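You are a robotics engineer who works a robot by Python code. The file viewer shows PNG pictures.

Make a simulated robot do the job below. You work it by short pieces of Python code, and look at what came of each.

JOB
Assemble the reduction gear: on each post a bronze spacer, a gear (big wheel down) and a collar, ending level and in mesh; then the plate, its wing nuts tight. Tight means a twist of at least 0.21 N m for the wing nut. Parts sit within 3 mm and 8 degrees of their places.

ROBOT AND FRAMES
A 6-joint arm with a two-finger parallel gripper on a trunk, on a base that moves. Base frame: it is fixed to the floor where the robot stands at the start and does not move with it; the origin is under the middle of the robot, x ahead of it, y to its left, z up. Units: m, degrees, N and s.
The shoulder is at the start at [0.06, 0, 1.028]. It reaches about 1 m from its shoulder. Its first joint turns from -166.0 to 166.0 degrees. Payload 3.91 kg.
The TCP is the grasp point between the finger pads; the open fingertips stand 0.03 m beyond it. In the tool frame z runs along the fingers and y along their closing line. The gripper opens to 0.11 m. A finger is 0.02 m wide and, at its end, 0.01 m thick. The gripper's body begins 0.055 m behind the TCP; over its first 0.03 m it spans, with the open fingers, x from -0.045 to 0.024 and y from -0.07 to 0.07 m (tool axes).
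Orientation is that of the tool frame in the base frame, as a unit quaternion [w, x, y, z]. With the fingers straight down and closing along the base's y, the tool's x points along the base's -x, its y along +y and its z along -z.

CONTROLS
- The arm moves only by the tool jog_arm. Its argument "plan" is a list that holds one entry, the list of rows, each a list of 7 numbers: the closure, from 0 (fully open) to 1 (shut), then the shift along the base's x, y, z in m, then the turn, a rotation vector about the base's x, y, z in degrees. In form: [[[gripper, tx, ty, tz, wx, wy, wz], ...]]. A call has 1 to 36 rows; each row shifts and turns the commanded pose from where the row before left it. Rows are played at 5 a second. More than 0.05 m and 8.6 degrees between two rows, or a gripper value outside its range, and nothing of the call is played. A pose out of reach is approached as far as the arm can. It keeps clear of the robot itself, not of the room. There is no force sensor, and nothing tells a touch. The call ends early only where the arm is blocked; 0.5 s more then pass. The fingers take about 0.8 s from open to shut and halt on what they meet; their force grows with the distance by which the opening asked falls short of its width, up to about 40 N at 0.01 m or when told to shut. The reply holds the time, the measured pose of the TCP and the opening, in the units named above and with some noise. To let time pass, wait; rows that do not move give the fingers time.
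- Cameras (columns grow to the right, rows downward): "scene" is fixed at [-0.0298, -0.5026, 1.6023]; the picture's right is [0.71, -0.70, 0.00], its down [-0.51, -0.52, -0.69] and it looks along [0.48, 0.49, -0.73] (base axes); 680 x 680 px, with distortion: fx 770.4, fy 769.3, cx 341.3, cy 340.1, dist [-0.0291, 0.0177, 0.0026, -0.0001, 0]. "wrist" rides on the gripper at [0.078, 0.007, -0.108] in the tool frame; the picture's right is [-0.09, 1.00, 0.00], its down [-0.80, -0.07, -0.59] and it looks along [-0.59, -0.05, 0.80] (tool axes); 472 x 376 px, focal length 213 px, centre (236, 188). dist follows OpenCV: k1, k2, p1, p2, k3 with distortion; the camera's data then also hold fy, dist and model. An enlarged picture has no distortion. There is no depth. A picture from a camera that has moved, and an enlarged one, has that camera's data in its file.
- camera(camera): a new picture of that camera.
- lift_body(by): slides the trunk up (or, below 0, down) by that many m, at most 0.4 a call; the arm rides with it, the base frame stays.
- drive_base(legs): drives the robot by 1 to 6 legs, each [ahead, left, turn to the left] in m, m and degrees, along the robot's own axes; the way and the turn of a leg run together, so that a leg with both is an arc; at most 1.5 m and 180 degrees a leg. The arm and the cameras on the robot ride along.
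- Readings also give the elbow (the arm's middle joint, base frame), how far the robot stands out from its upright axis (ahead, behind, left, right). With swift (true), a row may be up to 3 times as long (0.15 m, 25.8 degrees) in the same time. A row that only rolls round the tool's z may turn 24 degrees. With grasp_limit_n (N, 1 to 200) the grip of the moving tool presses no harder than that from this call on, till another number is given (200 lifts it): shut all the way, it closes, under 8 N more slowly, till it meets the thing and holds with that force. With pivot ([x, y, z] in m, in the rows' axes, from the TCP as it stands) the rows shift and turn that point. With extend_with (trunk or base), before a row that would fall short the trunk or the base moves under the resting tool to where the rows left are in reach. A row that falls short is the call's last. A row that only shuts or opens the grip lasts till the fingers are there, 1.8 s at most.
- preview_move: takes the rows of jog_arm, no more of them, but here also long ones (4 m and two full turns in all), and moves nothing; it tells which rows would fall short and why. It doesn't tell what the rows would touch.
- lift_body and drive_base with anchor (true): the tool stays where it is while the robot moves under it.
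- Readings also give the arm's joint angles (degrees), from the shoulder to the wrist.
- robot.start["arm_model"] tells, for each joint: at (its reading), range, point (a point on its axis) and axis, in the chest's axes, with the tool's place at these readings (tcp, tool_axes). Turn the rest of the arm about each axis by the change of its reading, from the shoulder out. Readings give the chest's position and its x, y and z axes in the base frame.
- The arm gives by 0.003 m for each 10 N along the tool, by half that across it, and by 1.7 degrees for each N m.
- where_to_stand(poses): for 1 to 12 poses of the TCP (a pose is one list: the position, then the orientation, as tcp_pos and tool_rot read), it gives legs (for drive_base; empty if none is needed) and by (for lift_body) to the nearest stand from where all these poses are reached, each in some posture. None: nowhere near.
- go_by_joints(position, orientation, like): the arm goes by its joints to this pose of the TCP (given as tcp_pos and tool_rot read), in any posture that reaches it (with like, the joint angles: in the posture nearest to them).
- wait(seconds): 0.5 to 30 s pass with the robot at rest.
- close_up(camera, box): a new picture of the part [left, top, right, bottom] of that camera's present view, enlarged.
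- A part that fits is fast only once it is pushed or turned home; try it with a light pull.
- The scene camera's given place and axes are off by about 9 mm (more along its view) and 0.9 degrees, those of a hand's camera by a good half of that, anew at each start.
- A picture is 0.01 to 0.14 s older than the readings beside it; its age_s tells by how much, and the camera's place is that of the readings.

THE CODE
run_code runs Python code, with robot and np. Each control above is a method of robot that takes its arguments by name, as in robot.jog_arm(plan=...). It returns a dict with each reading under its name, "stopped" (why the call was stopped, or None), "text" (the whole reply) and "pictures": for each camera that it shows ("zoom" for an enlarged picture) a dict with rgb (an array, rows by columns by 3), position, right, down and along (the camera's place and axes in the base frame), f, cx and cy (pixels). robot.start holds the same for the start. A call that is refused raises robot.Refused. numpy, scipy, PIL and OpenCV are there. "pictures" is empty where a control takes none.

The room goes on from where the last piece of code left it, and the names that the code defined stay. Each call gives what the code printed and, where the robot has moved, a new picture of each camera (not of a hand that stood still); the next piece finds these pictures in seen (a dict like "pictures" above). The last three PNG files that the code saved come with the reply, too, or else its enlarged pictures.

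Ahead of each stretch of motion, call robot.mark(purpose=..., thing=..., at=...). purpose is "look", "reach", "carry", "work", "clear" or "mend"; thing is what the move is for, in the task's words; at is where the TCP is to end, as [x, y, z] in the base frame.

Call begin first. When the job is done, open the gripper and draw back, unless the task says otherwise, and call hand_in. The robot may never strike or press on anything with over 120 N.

Request:
begin()

```text
The code runs in /workdir/runs/start0.
time: 0.0
tcp_pos: [0.1535, 0.3163, 1.1006]
tool_rot: [0.001, 0.0, 1.0, 0.001]
width: 0.1099
joint angles: [-84.8, 5.8, 0.0, 101.8, 0.0, 72.4, 84.8]
elbow: [0.058, -0.0061, 1.4634]
trunk travel left (down, up): [-0.443, 0.097]
robot x, y, heading: [0.0007, 0.0019, -0.3]
stands out: [0.28, 0.28, 0.386, 0.28]
chest position: [-0.0006, -0.0002, 1.027]
chest axes: [[1.0, 0.0, 0.0004], [0.0, 1.0, -0.0007], [-0.0004, 0.0007, 1.0]]
at 0 s; pictures: scene, wrist
```

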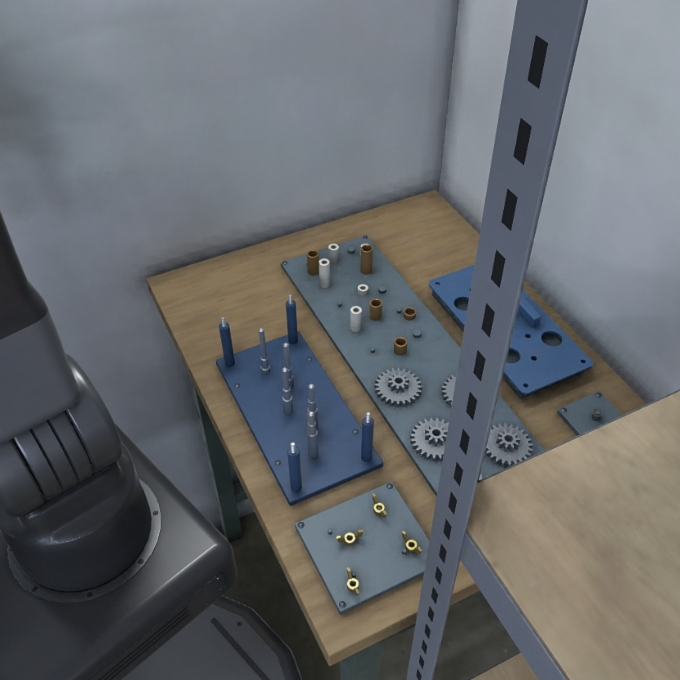

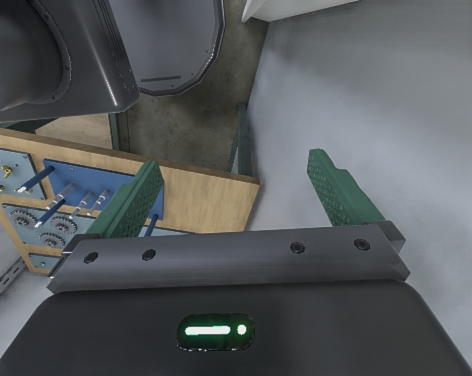

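```python
import json
print({k:(v if k!='pictures' else list(v)) for k,v in robot.start.items()})
for k,p in robot.start['pictures'].items():
    print(k,{a:b for a,b in p.items() if a!='rgb'})
r=robot.close_up(camera='scene',box=[200,280,400,510])
r=robot.close_up(camera='scene',box=[270,220,440,390])
r=robot.close_up(camera='scene',box=[365,340,555,510])
```

```text
{'stopped': None, 'text': 'time: 0.0\ntcp_pos: [0.1535, 0.3163, 1.1006]\ntool_rot: [0.001, 0.0, 1.0, 0.001]\nwidth: 0.1099\njoint angles: [-84.8, 5.8, 0.0, 101.8, 0.0, 72.4, 84.8]\nelbow: [0.058, -0.0061, 1.4634]\ntrunk travel left (down, up): [-0.443, 0.097]\nrobot x, y, heading: [0.0007, 0.0019, -0.3]\nstands out: [0.28, 0.28, 0.386, 0.28]\nchest position: [-0.0006, -0.0002, 1.027]\nchest axes: [[1.0, 0.0, 0.0004], [0.0, 1.0, -0.0007], [-0.0004, 0.0007, 1.0]]', 'time': 0.0, 'tcp_pos': [0.1535, 0.3163, 1.1006], 'tool_rot': [0.001, 0.0, 1.0, 0.001], 'width': 0.1099, 'joint angles': [-84.8, 5.8, 0.0, 101.8, 0.0, 72.4, 84.8], 'elbow': [0.058, -0.0061, 1.4634], 'trunk travel left (down, up)': [-0.443, 0.097], 'robot x, y, heading': [0.0007, 0.0019, -0.3], 'stands out': [0.28, 0.28, 0.386, 0.28], 'chest position': [-0.0006, -0.0002, 1.027], 'chest axes': [[1.0, 0.0, 0.0004], [0.0, 1.0, -0.0007], [-0.0004, 0.0007, 1.0]], 'pictures': ['scene', 'wrist'], 'arm_model': {'at': [-84.78, 5.83, 0.0, 101.76, 0.0, 72.42, 84.78], 'range': [[-164.0, 164.0], [-84.0, 118.0], [0.0, 0.0], [2.0, 152.0], [-164.0, 164.0], [-115.0, 115.0], [-172.0, 172.0]], 'point': [[0.0603, -0.0006, -0.1799], [0.0604, -0.0007, 0.0001], [0.0616, 0.0122, 0.1284], [0.06, -0.0071, 0.4329], [0.0686, 0.0873, 0.3505], [0.1546, 0.3138, 0.2767], [0.1546, 0.3139, 0.2067]], 'axis': [[-0.0004, 0.0007, -1.0], [-0.9958, 0.091, 0.0004], [0.0, 0.0, 0.0], [-0.9958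, 0.091, 0.0004], [0.0867, 0.9495, -0.3016], [-0.9958, 0.091, 0.0004], [-0.0003, 0.0006, -1.0]], 'slides': [False, False, False, False, False, False, False], 'tcp': [0.1545, 0.3139, 0.0717], 'tool_axes': [[-1.0, 0.0, 0.0003], [0.0, 1.0, 0.0006], [-0.0003, 0.0006, -1.0]]}}
scene {'position': array([-0.0298, -0.5026,  1.6023]), 'right': array([ 0.7121, -0.7021,  0.    ]), 'down': array([-0.5102, -0.5175, -0.6869]), 'along': array([ 0.4823,  0.4892, -0.7267]), 'f': 770.4, 'cx': 341.3, 'cy': 340.1, 'fy': 769.3, 'dist': array([-0.0291,  0.0177,  0.0026, -0.0001,  0.    ]), 'model': 'radial', 'age_s': 0.125}
wrist {'position': array([0.076 , 0.3223, 1.2071]), 'right': array([8.91e-02, 9.96e-01, 1.00e-04]), 'down': array([ 0.8009, -0.0716,  0.5945]), 'along': array([ 0.5922, -0.0529, -0.804 ]), 'f': 213.4, 'cx': 236.0, 'cy': 188.0, 'age_s': 0.131}
at 0 s; pictures: 002_zoom.png, 003_zoom.png, 004_zoom.png
```

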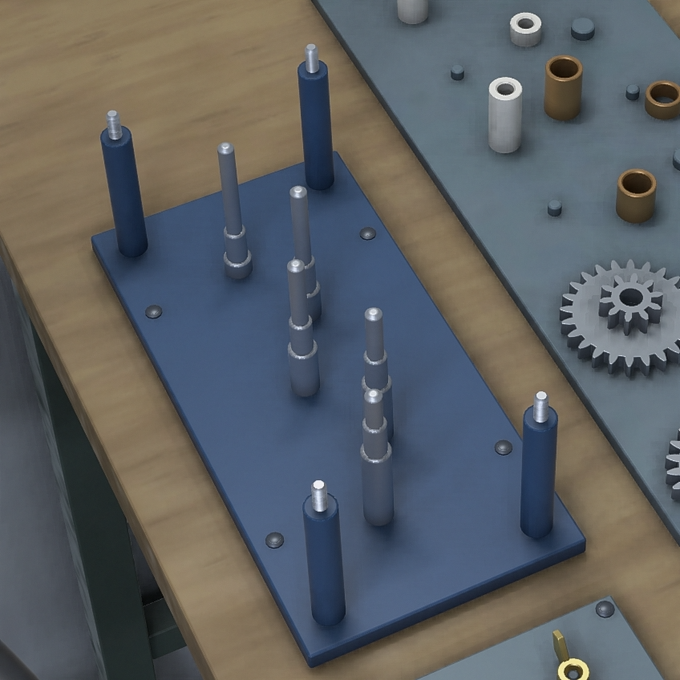

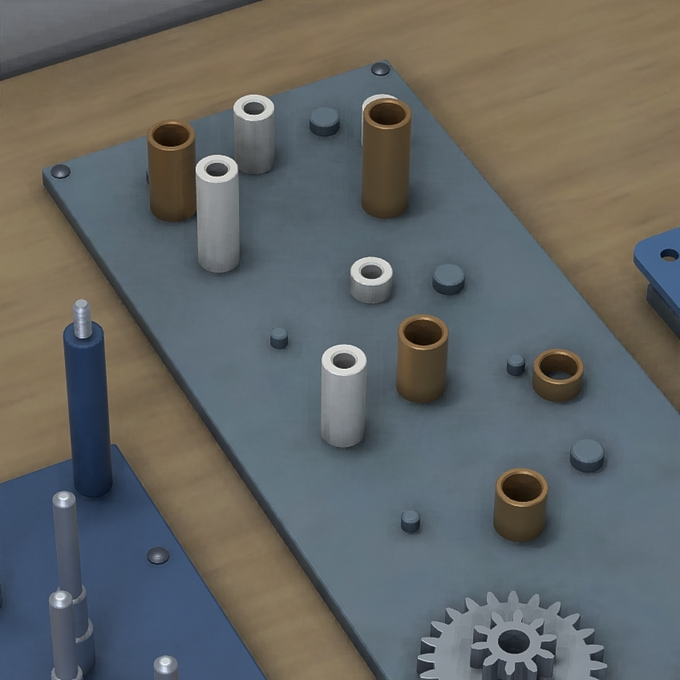

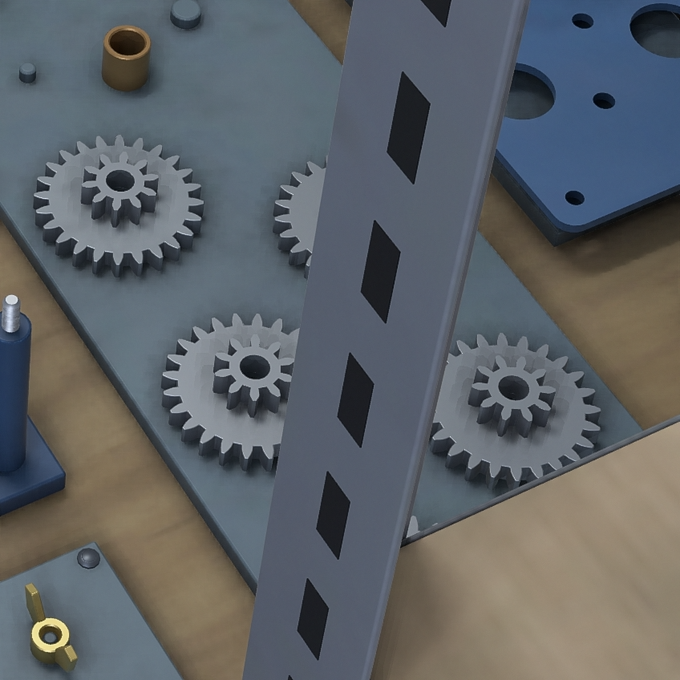

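```python
r=robot.close_up(camera='scene',box=[420,250,610,440])
r=robot.close_up(camera='scene',box=[285,470,445,630])
r=robot.close_up(camera='scene',box=[540,370,640,470])
```

```text
at 0 s; pictures: 005_zoom.png, 006_zoom.png, 007_zoom.png
```

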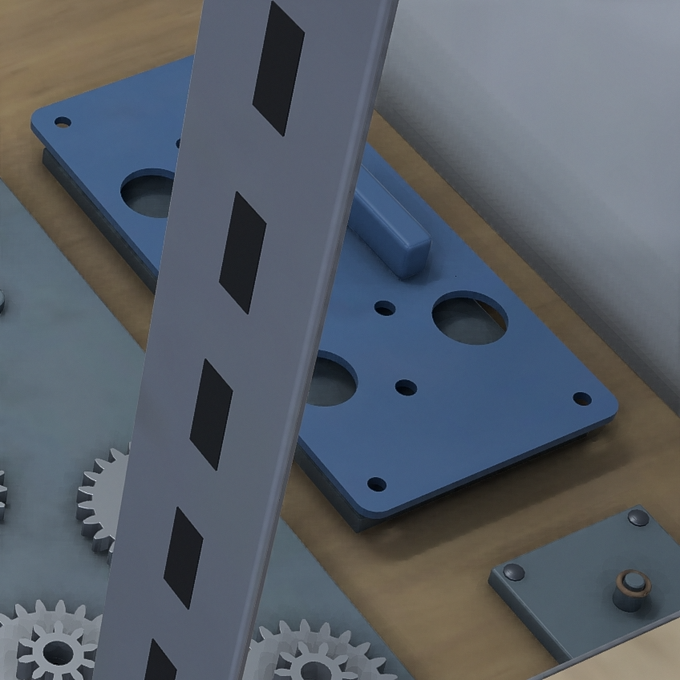

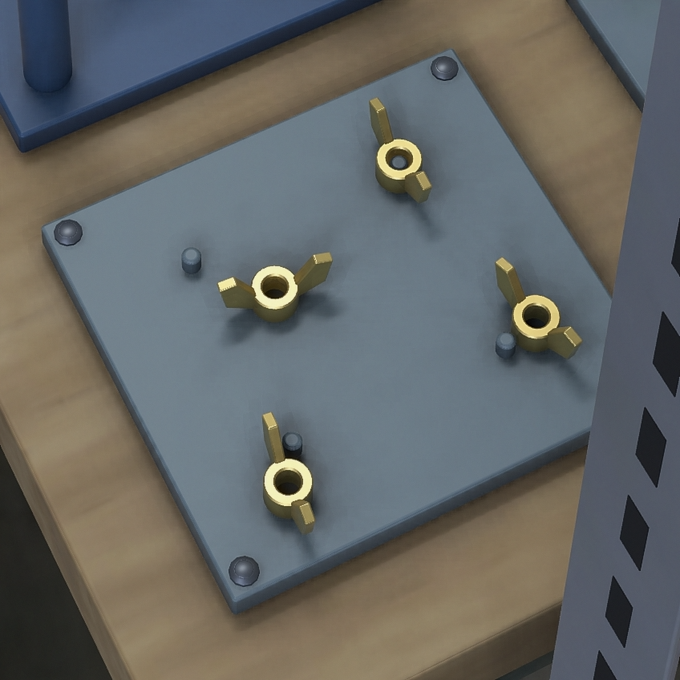

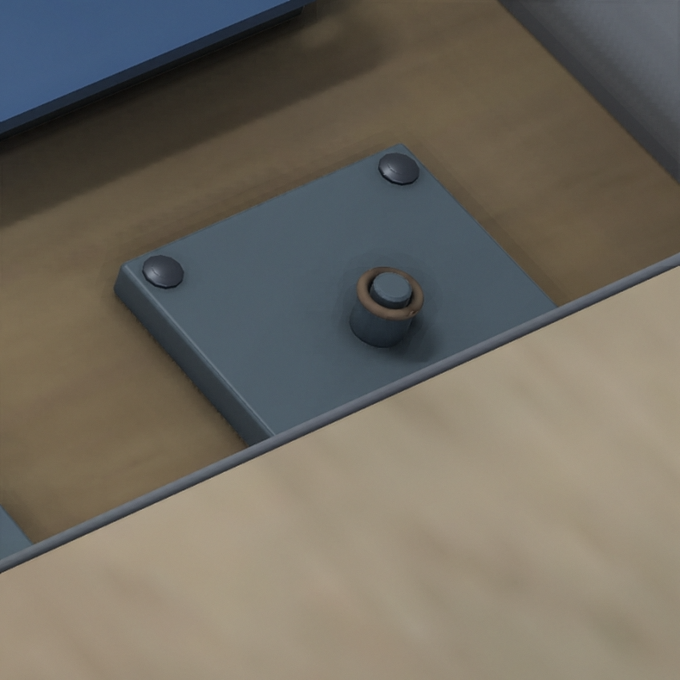

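```python
r=robot.close_up(camera='scene',box=[235,315,345,425])
r=robot.close_up(camera='scene',box=[260,370,370,480])
r=robot.close_up(camera='wrist',box=[0,130,180,290])
print({a:b for a,b in r['pictures']['zoom'].items() if a!='rgb'}, r['pictures']['zoom']['rgb'].shape)
```

```text
{'position': array([0.076 , 0.3223, 1.2071]), 'right': array([8.91e-02, 9.96e-01, 1.00e-04]), 'down': array([ 0.8009, -0.0716,  0.5945]), 'along': array([ 0.5922, -0.0529, -0.804 ]), 'f': 501.5, 'cx': 554.6, 'cy': 136.3, 'age_s': 0.131} (376, 472, 3)
at 0 s; pictures: 008_zoom.png, 009_zoom.png, 010_zoom.png
```

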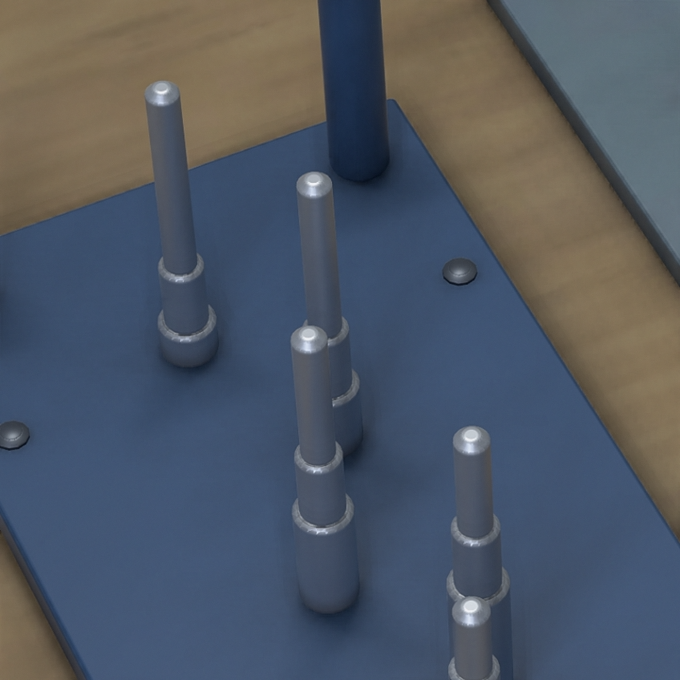

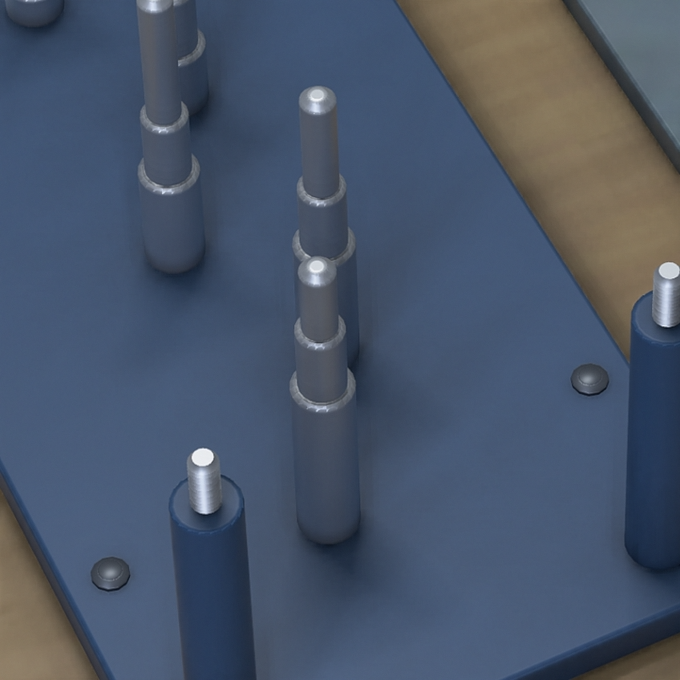

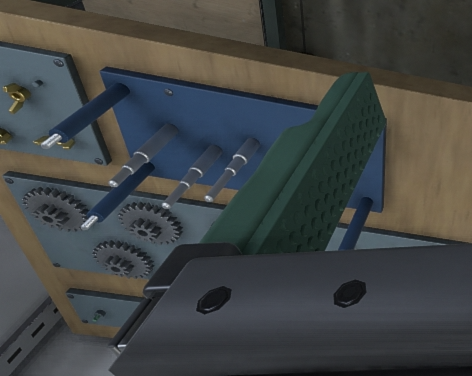

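```python
import cv2, pickle
from PIL import Image, ImageDraw
from scipy.spatial.transform import Rotation as Rot
from scipy.optimize import least_squares
np.set_printoptions(precision=4,suppress=True,linewidth=160)
def camR(p): return np.array([p['right'],p['down'],p['along']],float).T
def ray(p,u,v):
    K=np.array([[p['f'],0,p['cx']],[0,p.get('fy',p['f']),p['cy']],[0,0,1]],float)
    if 'dist' in p:
        x,y=cv2.undistortPoints(np.array([[[u,v]]],float),K,np.array(p['dist'],float))[0,0]
    else: x,y=(u-K[0,2])/K[0,0],(v-K[1,2])/K[1,1]
    d=camR(p)@np.array([x,y,1.]); return np.array(p['position'],float),d/np.linalg.norm(d)
def onz(p,u,v,z):
    o,d=ray(p,u,v); return o+d*(z-o[2])/d[2]
def tri(obs):
    A=np.zeros((3,3));b=np.zeros(3)
    rs=[ray(*o) for o in obs]
    for o,d in rs:
        M=np.eye(3)-np.outer(d,d);A+=M;b+=M@o
    X=np.linalg.solve(A,b)
    return X,[np.linalg.norm(np.cross(X-o,d)) for o,d in rs]
def zoom(cam,box):
    return robot.close_up(camera=cam,box=list(box))['pictures']['zoom']
SA=zoom('scene',[200,280,400,510]); W0=zoom('wrist',[0,130,180,290])
print({a:b for a,b in SA.items() if a!='rgb'})
for n,a,b in [('studNearR',(319,485),(45,144)),('studFarR',(541,396),(84,227)),('p5',(373,394),(112,184)),('p4?',(374,313),(166,206)),('p3',(296,265),(208,199)),('rivet',(274,540),(169,92)),('corner',(311,657),(104,68))]:
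    print(n,tri([(SA,*a),(W0,*b)]))
```

```text
{'position': array([-0.0298, -0.5026,  1.6023]), 'right': array([ 0.7121, -0.7021,  0.    ]), 'down': array([-0.5102, -0.5175, -0.6869]), 'along': array([ 0.4823,  0.4892, -0.7267]), 'f': 2272.3, 'cx': 461.9, 'cy': 178.0, 'age_s': 0.125}
studNearR (array([ 0.2849, -0.1025,  0.892 ]), [np.float64(0.004388752349377562), np.float64(0.0043887523493773345)])
studFarR (array([ 0.3764, -0.1324,  0.8922]), [np.float64(0.003739470986222484), np.float64(0.003739470986222341)])
p5 (array([ 0.3331, -0.0818,  0.8868]), [np.float64(0.003482860848494249), np.float64(0.003482860848494187)])
p4? (array([ 0.3627, -0.0509,  0.8859]), [np.float64(0.0032454735285859003), np.float64(0.0032454735285856215)])
p3 (array([ 0.3575, -0.009 ,  0.8861]), [np.float64(0.0030743635867023574), np.float64(0.00307436358670258)])
rivet (array([ 0.2927, -0.0603,  0.8048]), [np.float64(0.003543149357017709), np.float64(0.0035431493570177953)])
corner (array([ 0.2666, -0.1108,  0.8   ]), [np.float64(0.004742779503439845), np.float64(0.004742779503439879)])
at 0 s; pictures: 011_zoom.png, 012_zoom.png
```

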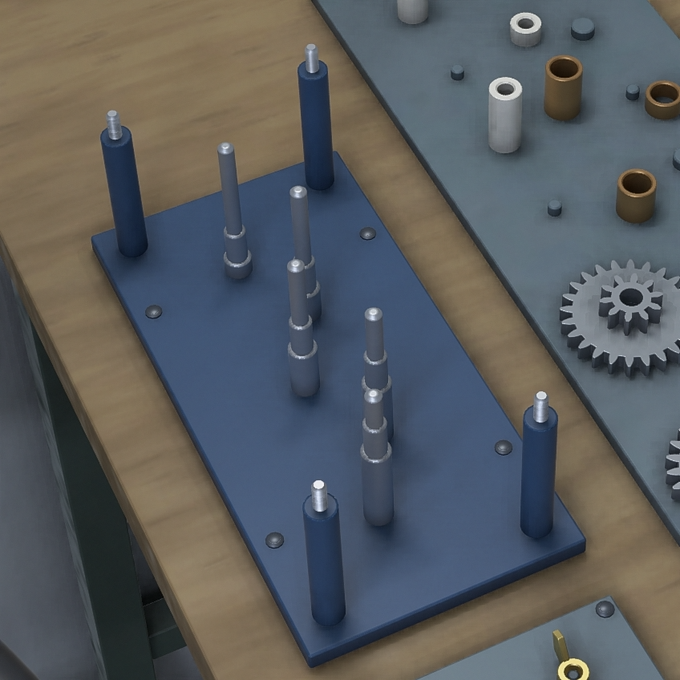

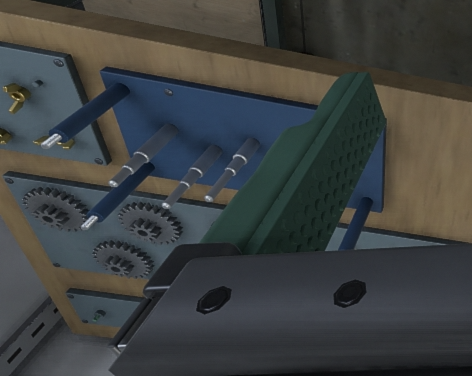

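```python
S0=robot.start['pictures']['scene']; Wst=robot.start['pictures']['wrist']
def proj(p,X):
    X=np.atleast_2d(X); c=(X-np.array(p['position']))@camR(p)
    x=c[:,0]/c[:,2];y=c[:,1]/c[:,2]
    if 'dist' in p:
        k1,k2,p1,p2,k3=p['dist'];r2=x*x+y*y;rad=1+k1*r2+k2*r2**2+k3*r2**3
        x,y=x*rad+2*p1*x*y+p2*(r2+2*x*x),y*rad+p1*(r2+2*y*y)+2*p2*x*y
    return np.stack([p['f']*x+p['cx'],p.get('fy',p['f'])*y+p['cy']],1)
def topview(p,z,xr,yr,res):
    xs=np.arange(xr[1],xr[0],-res);ys=np.arange(yr[1],yr[0],-res)
    XX,YY=np.meshgrid(xs,ys,indexing='ij')
    uv=proj(p,np.stack([XX.ravel(),YY.ravel(),np.full(XX.size,z)],1)).astype(np.float32)
    return cv2.remap(np.ascontiguousarray(p['rgb']),uv[:,0].reshape(XX.shape),uv[:,1].reshape(XX.shape),cv2.INTER_CUBIC)
im=topview(S0,0.80,(0.15,0.85),(-0.45,0.4),0.0008)
im=Image.fromarray(im);d=ImageDraw.Draw(im)
for x in np.arange(0.2,0.85,0.1):
    d.line([(0,(0.85-x)/0.0008),(im.width,(0.85-x)/0.0008)],fill=(255,255,0));d.text((2,(0.85-x)/0.0008),'x%.1f'%x)
for y in np.arange(-0.4,0.4,0.1):
    d.line([((0.4-y)/0.0008,0),((0.4-y)/0.0008,im.height)],fill=(255,255,0));d.text(((0.4-y)/0.0008+2,2),'y%.1f'%y)
im.save('top.png')
for uv in [(517,0),(587,0),(408,680),(437,680),(480,482),(680,392),(465,535),(560,680)]:
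    o,dd=ray(S0,*uv);print(uv,dd,np.degrees(np.arctan2(dd[1],dd[0])))
Image.fromarray(Wst['rgb']).resize((1416,1128),Image.BICUBIC).save('w.png')
```

```text
(517, 0) [ 0.781   0.4993 -0.3752] 32.59293614276665
(587, 0) [ 0.8231  0.4331 -0.3674] 27.753009505823595
(408, 680) [ 0.2902  0.1816 -0.9396] 32.03407248399624
(437, 680) [ 0.3136  0.1568 -0.9365] 26.568470655918176
(480, 482) [ 0.5002  0.2588 -0.8264] 27.354559754488417
(680, 392) [ 0.6962  0.1317 -0.7056] 10.707711019335804
(465, 535) [ 0.4478  0.2348 -0.8628] 27.67559698443275
(560, 680) [ 0.4064  0.0528 -0.9122] 7.402728527369528
at 0 s; pictures: top.png, w.png
```

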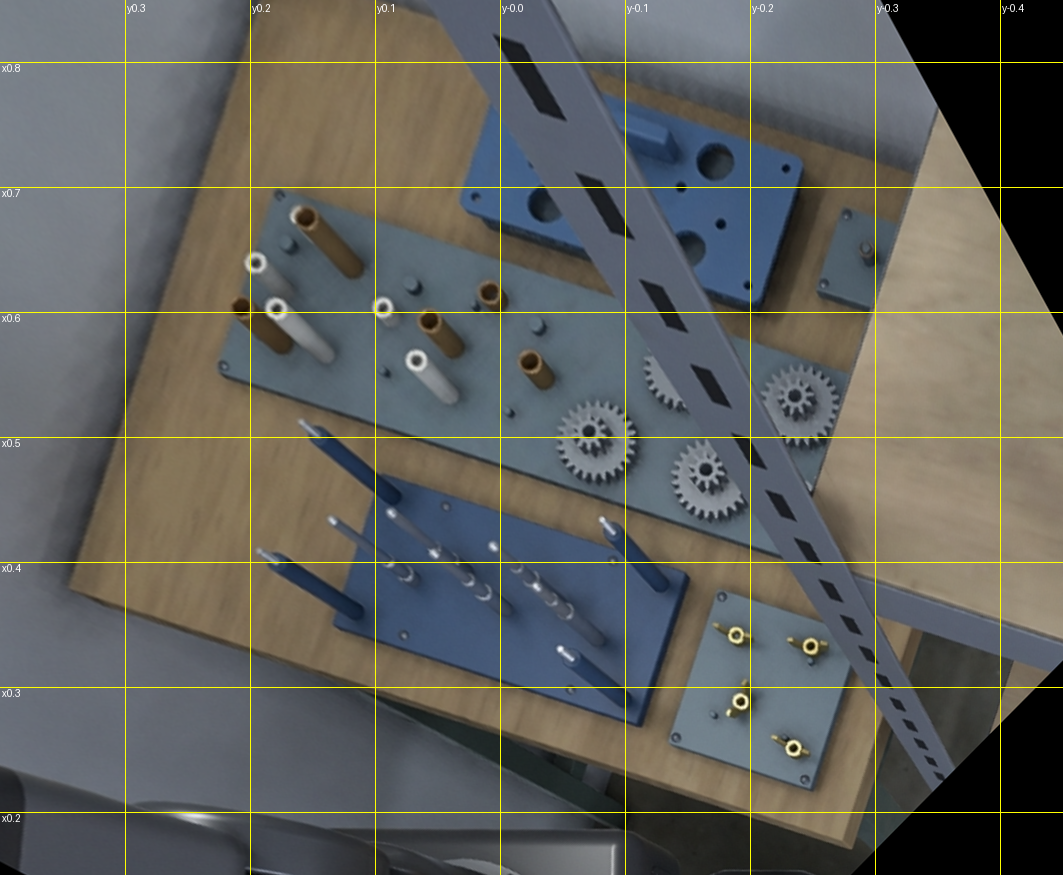

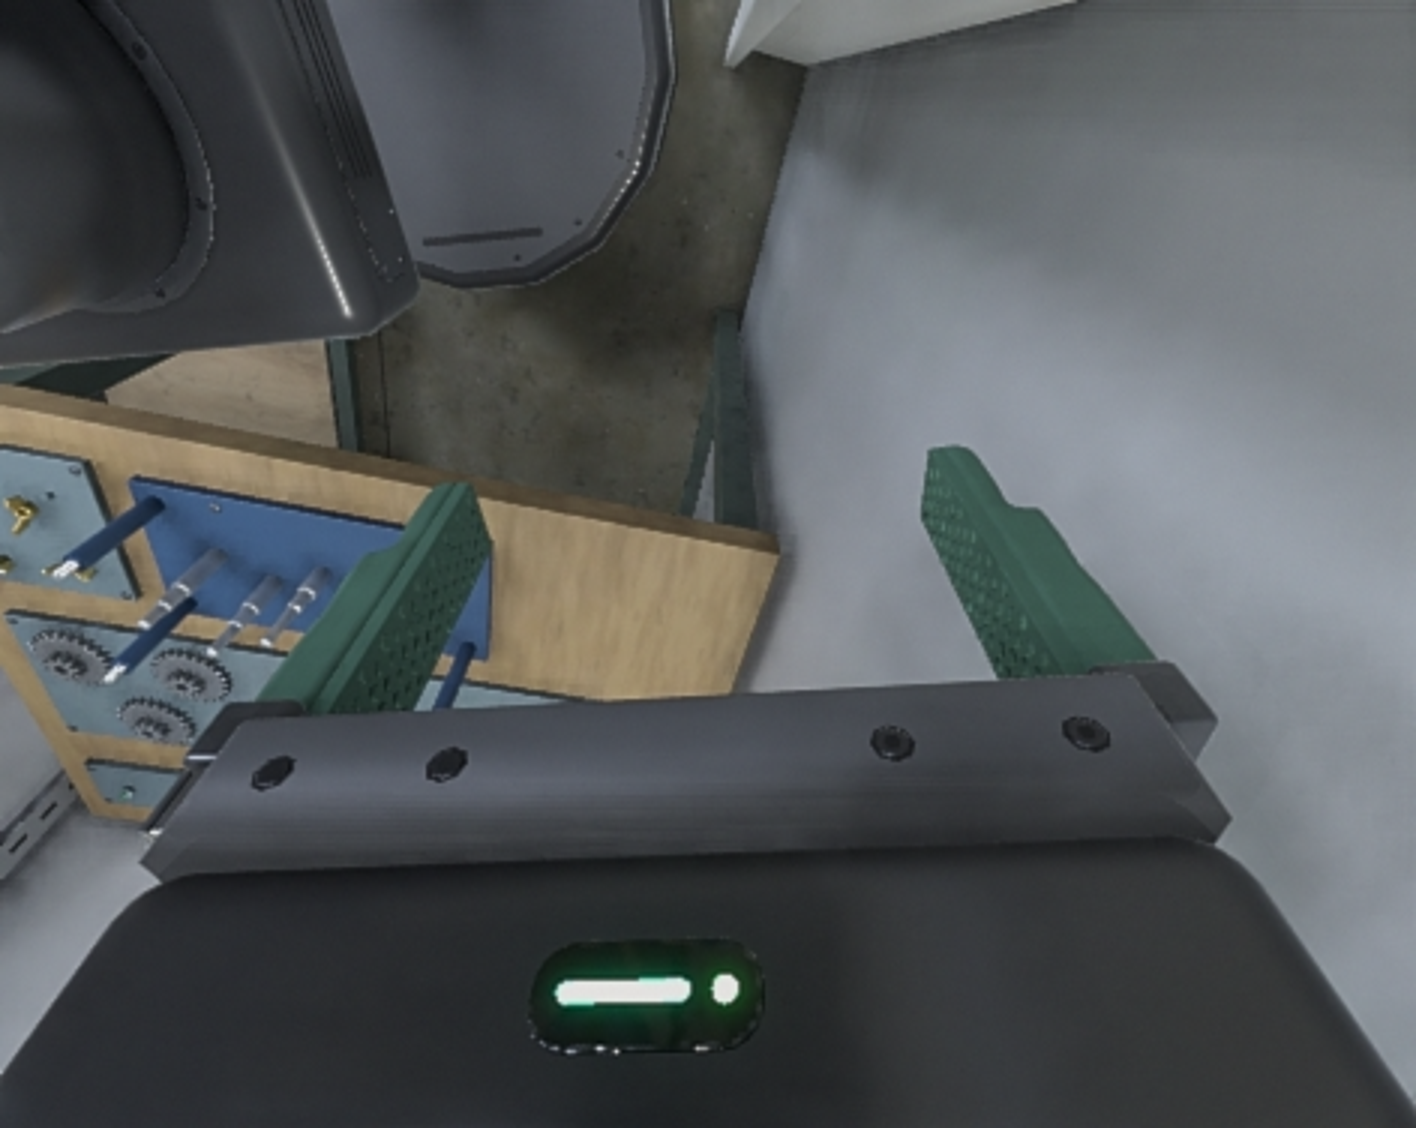

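```python
import time
t=time.time();r=robot.camera(camera='wrist');print(time.time()-t);print(r['text']);print({a:b for a,b in r['pictures']['wrist'].items() if a!='rgb'})
def mosaic(cam,box,k=6):
    W,H=(680,680) if cam=='scene' else (472,376)
    f0,cx0,cy0=(770.4,341.3,340.1) if cam=='scene' else (213.4,236.,188.)
    tw,th=int(np.floor(W/k)),int(np.floor(H/k))
    l,t,r_,b=box
    nx=max(1,int(np.ceil((r_-l-4)/(tw-4))));ny=max(1,int(np.ceil((b-t-4)/(th-4))))
    out=np.zeros((int((b-t)*k),int((r_-l)*k),3),np.float32);wt=np.zeros(out.shape[:2],np.float32)
    P=dict(f=f0*k,cx=(cx0-l)*k,cy=(cy0-t)*k)
    metas=[]
    for y0 in (np.linspace(t,b-th,ny) if ny>1 else [(t+b-th)/2]):
        for x0 in (np.linspace(l,r_-tw,nx) if nx>1 else [(l+r_-tw)/2]):
            x0=int(np.clip(round(x0),0,W-tw));y0=int(np.clip(round(y0),0,H-th))
            z=zoom(cam,[x0,y0,x0+tw,y0+th]);metas.append(z)
            s=P['f']/z['f']
            M=np.array([[s,0,P['cx']-s*z['cx']],[0,s,P['cy']-s*z['cy']]])
            w=np.ones((H,W),np.float32);w[0]=w[-1]=0;w[:,0]=w[:,-1]=0
            w=np.minimum(cv2.distanceTransform(w.astype(np.uint8),cv2.DIST_L2,3),30)+1e-3
            ww=cv2.warpAffine(w,M,out.shape[1::-1])
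            out+=cv2.warpAffine(z['rgb'].astype(np.float32),M,out.shape[1::-1],flags=cv2.INTER_CUBIC,borderMode=cv2.BORDER_REPLICATE)*ww[...,None];wt+=ww
    P['rgb']=np.clip(out/np.maximum(wt,1e-6)[...,None],0,255).astype(np.uint8)
    for key in ['position','right','down','along']: P[key]=np.mean([m[key] for m in metas],0)
    P['spread']=np.std([m['position'] for m in metas],0)
    P['cam']=cam
    return P
t=time.time()
SM=mosaic('scene',[200,220,640,620])
print(time.time()-t,SM['rgb'].shape,SM['f'],SM['cx'],SM['cy'])
Image.fromarray(SM['rgb']).save('SM.jpg',quality=95)
Image.fromarray(SM['rgb'][0:1100,400:1500]).save('a.png')
Image.fromarray(SM['rgb'][400:1750,50:1150]).save('b.png')
```

```text
1.0614056587219238
taken
{'position': array([0.076 , 0.3223, 1.2071]), 'right': array([0.0891, 0.996 , 0.0001]), 'down': array([ 0.8009, -0.0716,  0.5945]), 'along': array([ 0.5922, -0.0529, -0.804 ]), 'f': 213.4, 'cx': 236.0, 'cy': 188.0, 'age_s': 0.131}
43.98387575149536 (2400, 2640, 3) 4622.4 847.8000000000001 720.6000000000001
at 0 s; pictures: a.png, b.png
```

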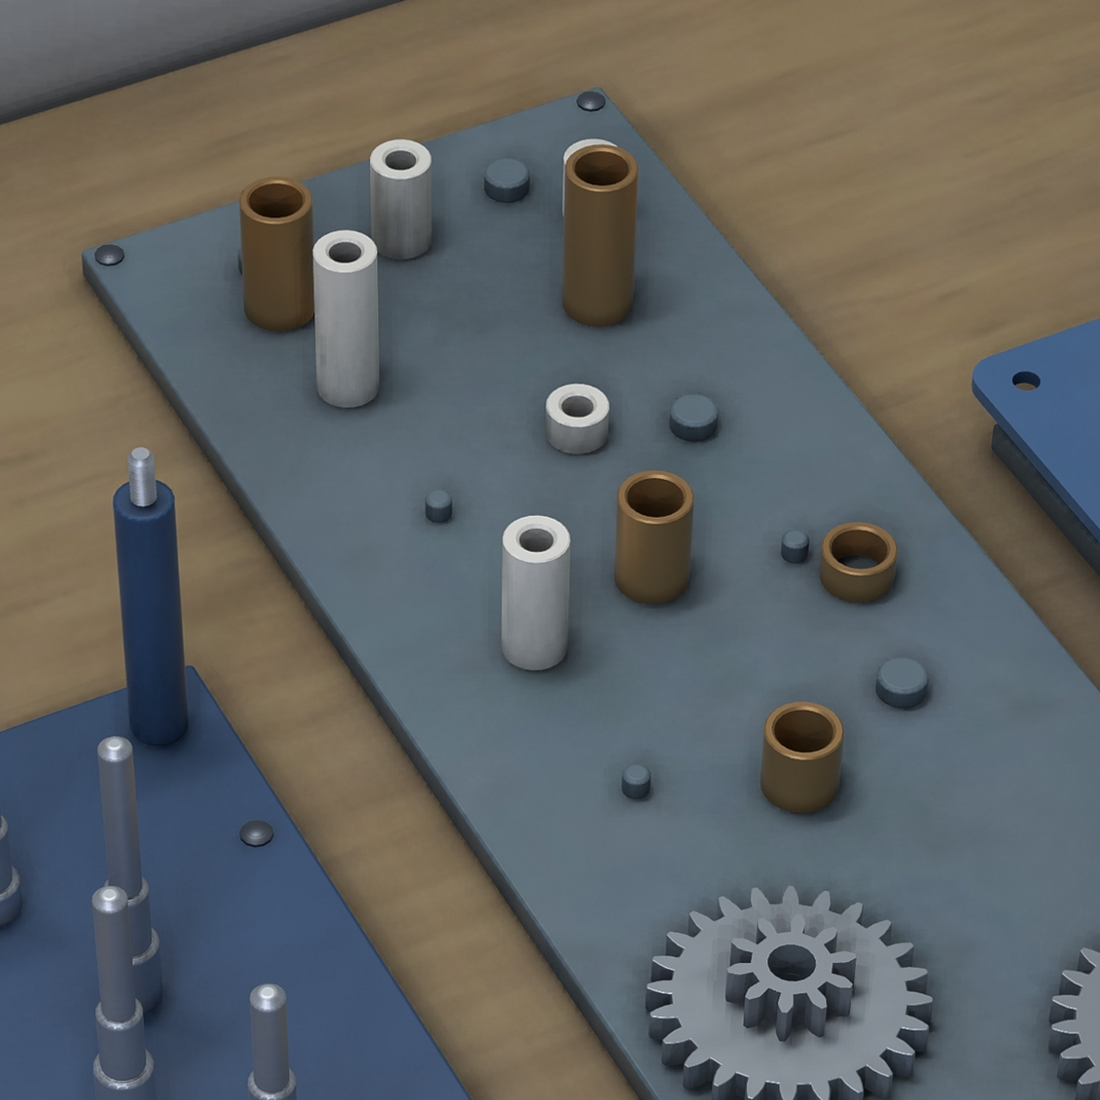

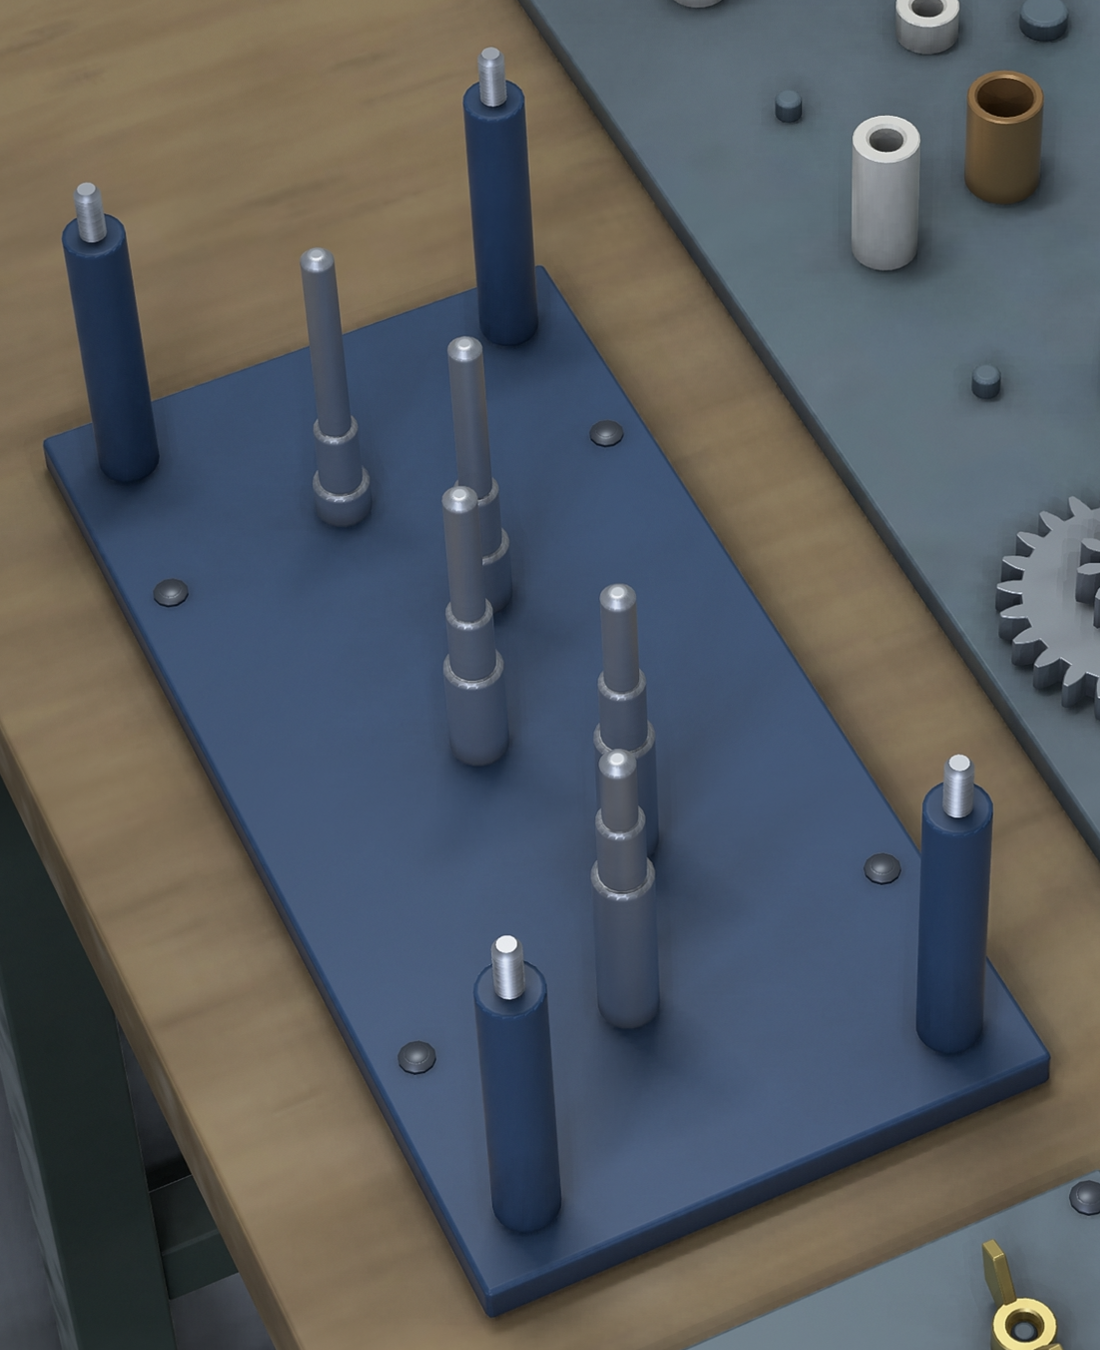

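```python
WM0=mosaic('wrist',[0,130,400,280])
WM0['tcp']=np.array(robot.start['tcp_pos']);WM0['q']=np.array(robot.start['tool_rot']);WM0['width']=robot.start['width']
def crop(P,box,name,s=1,grid=0,pts=None):
    l,t,r_,b=[int(x) for x in box]
    im=Image.fromarray(P['rgb']).crop((l,t,r_,b))
    if s!=1: im=im.resize((int(im.width*s),int(im.height*s)),Image.BICUBIC)
    d=ImageDraw.Draw(im)
    if grid:
        for x in range((l//grid+1)*grid,r_,grid):
            d.line([((x-l+.5)*s,0),((x-l+.5)*s,8)],fill=(255,255,0));d.text(((x-l)*s+2,8),str(x),fill=(255,255,0))
        for y in range((t//grid+1)*grid,b,grid):
            d.line([(0,(y-t+.5)*s),(8,(y-t+.5)*s)],fill=(255,255,0));d.text((10,(y-t)*s-4),str(y),fill=(255,255,0))
    if pts is not None:
        for u,v in np.atleast_2d(pts):
            x,y=(u-l+.5)*s,(v-t+.5)*s
            d.ellipse([x-1,y-1,x+1,y+1],fill=(255,0,0))
    if name: im.save(name)
    return im
crop(WM0,[0,0,1100,900],'a.png',grid=100)
crop(WM0,[1700,0,2400,700],'b.png',grid=100)
crop(SM,[900,800,2300,2400],'c.png',s=0.8,grid=100)
```

```text
at 0 s; pictures: a.png, b.png, c.png
```

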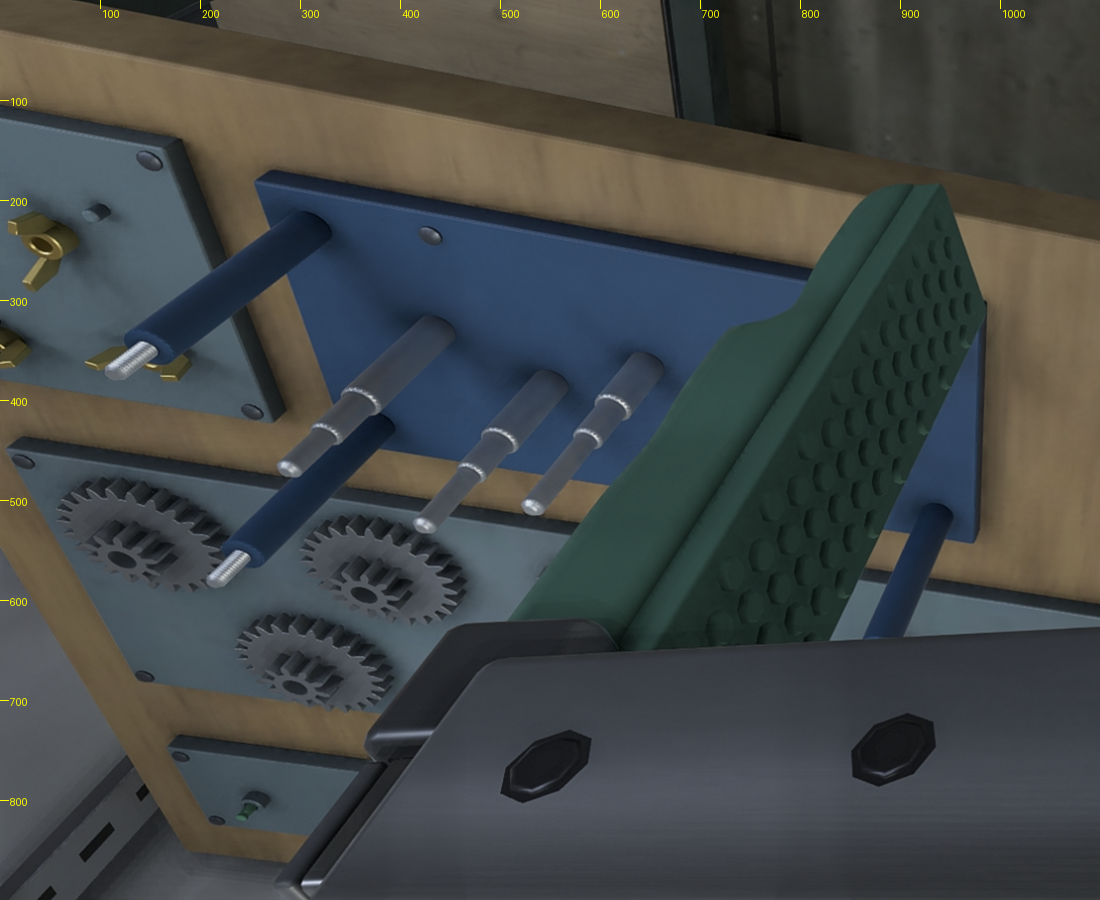

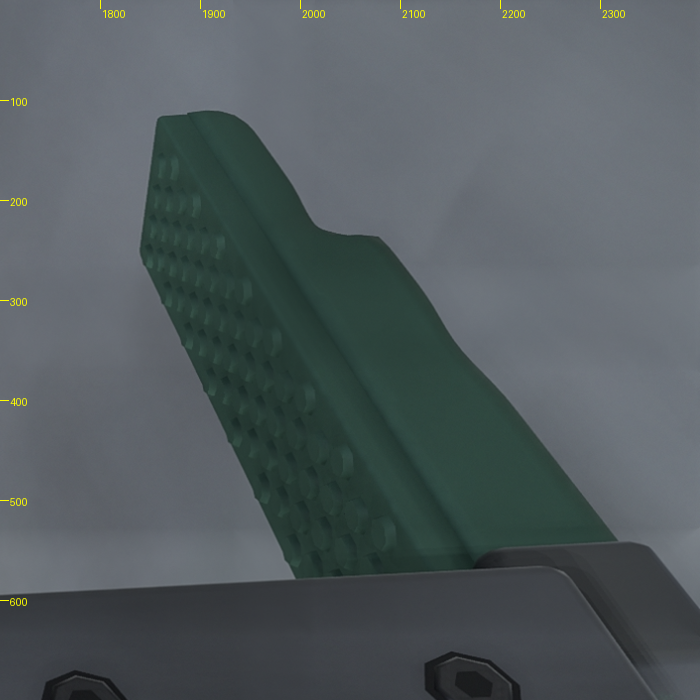

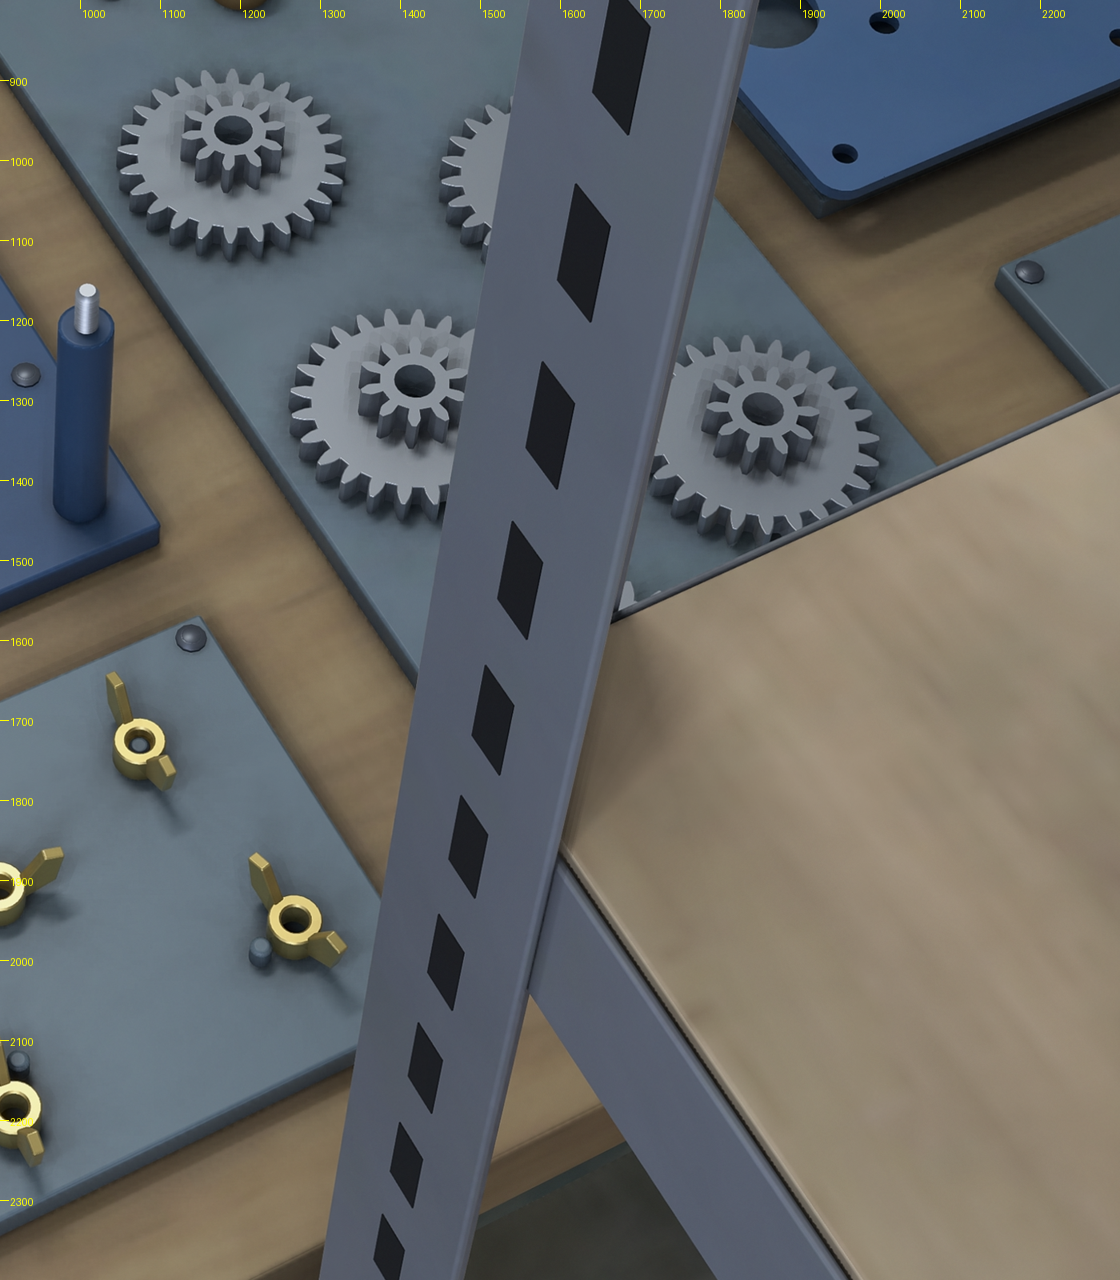

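```python
def qR(q): return Rot.from_quat([q[1],q[2],q[3],q[0]]).as_matrix()
Rt=qR(WM0['q'])
Rc0=Rt.T@camR(WM0);tc0=Rt.T@(WM0['position']-WM0['tcp']);print(Rc0.T,tc0)
TP=dict(WM0);TP.update(position=np.array([0.078,0.007,-0.108]),right=Rc0[:,0],down=Rc0[:,1],along=Rc0[:,2])
def onplane(p,u,v,ax,val):
    o,d=ray(p,u,v);return o+d*(val-o[ax])/d[ax]
for uv,y in [((941,184),-.055),((986,305),-.055),((1858,117),.055),((1840,251),.055),((2140,566),.055),((1997,578),.055)]:
    print(uv,onplane(TP,*uv,1,y))
for uv in [(1858,117),(1950,125),(2015,225),(2080,237),(2155,345),(2315,540),(2140,566)]:
    print(uv,onplane(TP,*uv,0,0.01))
# tubes: top centre px, bottom front px in SM
tubes={'s1':((1259,544),(1258,602)),'s2':((1203,729),(1201,812)),'s3':((1055,495),(1053,603)),'s4':((675,199),(680,331)),'s5':((1001,166),(998,325)),
'c5':((977,405),(977,454)),'c3':((801,160),(801,258)),'c2':((936,539),(935,669)),'c1':((745,251),(748,406))}
for n,(a,b) in tubes.items():
    rad=0.00925 if n[0]=='s' else 0.0082
    B=onz(SM,*b,0.80);o,d=ray(SM,*b);h=d[:2]/np.linalg.norm(d[:2]);C=B[:2]+h*rad
    o,d=ray(SM,*a);t=(C-o[:2])@d[:2]/(d[:2]@d[:2]);print(n,C,o+d*t)
for n,uv in dict(P1=(366,655),P2=(515,745),P3=(509,894),P4=(668,993),P5=(667,1159)).items(): print(n,onz(SM,*uv,0.886))
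for n,uv in dict(A=(136,589),B=(540,454),C=(1009,1162),D=(556,1344)).items(): print(n,onz(SM,*uv,0.892))
```

```text
[[-0.0891  0.996   0.0021]
 [-0.8021 -0.0704 -0.593 ]
 [-0.5906 -0.0545  0.8051]] [ 0.0773  0.0062 -0.1066]
(941, 184) [ 0.0101 -0.055   0.0235]
(986, 305) [-0.0076 -0.055   0.0242]
(1858, 117) [0.0022 0.055  0.0371]
(1840, 251) [-0.0177  0.055   0.0375]
(2140, 566) [ 0.0029  0.055  -0.0398]
(1997, 578) [-0.0187  0.055  -0.0207]
(1858, 117) [0.01   0.0501 0.0222]
(1950, 125) [0.01   0.059  0.0187]
(2015, 225) [ 0.01    0.0582 -0.0023]
(2080, 237) [ 0.01    0.0631 -0.0052]
(2155, 345) [ 0.01    0.0623 -0.0222]
(2315, 540) [ 0.01    0.0628 -0.0449]
(2140, 566) [ 0.01    0.0504 -0.0463]
s1 [0.6095 0.0012] [0.6088 0.002  0.8107]
s2 [ 0.5481 -0.0358] [ 0.5474 -0.035   0.8185]
s3 [0.5731 0.0366] [0.5727 0.0371 0.8277]
s4 [0.5755 0.174 ] [0.5754 0.1741 0.8368]
s5 [0.6366 0.1171] [0.6362 0.1175 0.8457]
c5 [0.597  0.0862] [0.5967 0.0864 0.8092]
c3 [0.6175 0.1717] [0.6176 0.1715 0.8265]
c2 [0.5356 0.0406] [0.5354 0.0409 0.8358]
c1 [0.5677 0.1401] [0.5678 0.14   0.8449]
P1 [0.3851 0.0666 0.886 ]
P2 [0.3903 0.0241 0.886 ]
P3 [ 0.3614 -0.0064  0.886 ]
P4 [ 0.3666 -0.0488  0.886 ]
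P5 [ 0.3375 -0.0796  0.886 ]
A [0.3591 0.1122 0.892 ]
B [0.4502 0.0823 0.892 ]
C [ 0.3812 -0.1303  0.892 ]
D [ 0.2897 -0.1006  0.892 ]
at 0 s; pictures: none, as the robot has not moved
```

```python
R0=np.diag([-1.,1,-1])
def Ryaw(y): return Rot.from_euler('z',y,degrees=True).as_matrix()@R0
CMD=dict(p=np.array(robot.start['tcp_pos'],float),yaw=0.0,g=0.0)
LOG=[];LAST={}
def clos(w): return float(np.clip(1-w/0.11,0,1))
def report(r):
    global LAST
    LAST=r
    R=qR(r['tool_rot']);e=Rot.from_matrix(R@Ryaw(CMD['yaw']).T).as_rotvec(degrees=True)
    LOG.append((r['time'],CMD['p'].copy(),CMD['yaw'],np.array(r['tcp_pos']),e,r['width']))
    print('t',r['time'],'cmd',CMD['p'],'yaw %.1f'%CMD['yaw'],'err mm',np.round((np.array(r['tcp_pos'])-CMD['p'])*1e3,1),'rot err',np.round(e,2),'w',r['width'],'stopped',r['stopped'])
    print('  joints',r['joint angles'],'chest',r['chest position'])
    if r['stopped']: print(r['text'])
def path(wps,vmax=0.045,acc=0.02,wmax=8.0,vend=None):
    # wps: list of (pos,yaw,blend radius); returns list of 4-vectors (x,y,z,yaw) one per row
    k=vmax/wmax
    P=[np.r_[CMD['p'],CMD['yaw']*k]]+[np.r_[np.array(w[0],float),w[1]*k] for w in wps]
    B=[0]+[(w[2] if len(w)>2 else 0) for w in wps]
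    pts=[P[0]]
    for i in range(1,len(P)-1):
        a,b,c=P[i-1],P[i],P[i+1];la,lc=np.linalg.norm(b-a),np.linalg.norm(c-b)
        if B[i]>0 and la>1e-6 and lc>1e-6:
            s=b+(a-b)*min(B[i]/la,0.5 if i>1 else 1);e=b+(c-b)*min(B[i]/lc,0.5 if i<len(P)-2 else 1)
            pts+=[(1-t)**2*s+2*t*(1-t)*b+t*t*e for t in np.linspace(0,1,25)]
        else: pts.append(b)
    pts.append(P[-1]);pts=np.array(pts);dd=np.diff(pts,axis=0)
    ds=np.maximum(np.linalg.norm(dd[:,:3],axis=1),np.abs(dd[:,3]))+1e-12
    S=np.r_[0,np.cumsum(ds)];L=S[-1]
    s=np.linspace(0,L,2001);sm=(s[1:]+s[:-1])/2
    ae=acc if vend is None else vend
    v=np.minimum(vmax,np.minimum(np.sqrt(2*acc*sm),np.sqrt(2*ae*(L-sm))))
    T=np.r_[0,np.cumsum(np.diff(s)/v)];n=max(1,int(np.ceil(T[-1])))
    sr=np.interp(np.linspace(0,T[-1],n+1)[1:],T,s)
    out=np.stack([np.interp(sr,S,pts[:,j]) for j in range(4)],1);out[:,3]/=k
    return out
def rows_of(Q,g=None,gspan=(0,1)):
    prev=np.r_[CMD['p'],CMD['yaw']];rows=[];n=len(Q);g0=CMD['g'];g=g0 if g is None else g
    for i,q in enumerate(Q):
        d=q-prev;prev=q;f=np.clip(((i+1)/n-gspan[0])/max(gspan[1]-gspan[0],1e-6),0,1)
        rows.append([float(g0+(g-g0)*f),float(d[0]),float(d[1]),float(d[2]),0.,0.,float(d[3])])
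    return rows
def play(rows,**kw):
    r=None
    for i in range(0,len(rows),36):
        ch=rows[i:i+36];r=robot.jog_arm(plan=[ch],**kw);a=np.array(ch)
        CMD['p']=CMD['p']+a[:,1:4].sum(0);CMD['yaw']+=a[:,6].sum();CMD['g']=ch[-1][0]
        report(r)
        if r['stopped']: break
    return r
def move(wps,w=None,gspan=(0,1),kw={},**k):
    return play(rows_of(path(wps,**k),None if w is None else clos(w),gspan),**kw)
def grip(w,**kw): return play([[clos(w),0,0,0,0,0,0]],**kw)
def wshot(box=(0,0,472,240)):
    P=mosaic('wrist',list(box));P.update(tcp=np.array(LAST['tcp_pos']),q=np.array(LAST['tool_rot']),width=LAST['width'],cmd=CMD['p'].copy(),yaw=CMD['yaw'],box=box);return P
robot.mark(purpose='reach',thing='shortest bronze spacer',at=[0.609,0.002,0.833])
r=move([((0.37,0.15,1.02),-27)],w=0.07)
print(r['text']);print({a:b for a,b in r['pictures']['wrist'].items() if a!='rgb'})
```

```text
t 2.2 cmd [0.37 0.15 1.02] yaw -27.0 err mm [ 0.1 -0.6 -0.9] rot err [-0.17  0.28  0.04] w 0.0699 stopped None
  joints [-36.5, 14.7, 0.0, 107.4, 0.1, 58.2, 63.5] chest [-0.0002, 0.0011, 1.0287]
time: 2.2
tcp_pos: [0.3701, 0.1494, 1.0191]
tool_rot: [-0.002, 0.233, 0.972, -0.002]
width: 0.0699
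joint angles: [-36.5, 14.7, 0.0, 107.4, 0.1, 58.2, 63.5]
elbow: [0.1093, 0.0388, 1.4576]
joints allow a turn about the tool's z of: [100.0, -230.0]
trunk travel left (down, up): [-0.443, 0.097]
robot x, y, heading: [0.0007, 0.0019, -0.3]
stands out: [0.422, 0.28, 0.28, 0.28]
chest position: [-0.0002, 0.0011, 1.0287]
chest axes: [[1.0, 0.0, -0.0004], [0.0, 1.0, -0.0005], [0.0004, 0.0005, 1.0]]
Traceback (most recent call last):
  File "code9", line 58, in <module>
    print(r['text']);print({a:b for a,b in r['pictures']['wrist'].items() if a!='rgb'})
                                           ~~~~~~~~~~~~~^^^^^^^^^
KeyError: 'wrist'
at 2 s; pictures: scene, wrist
```

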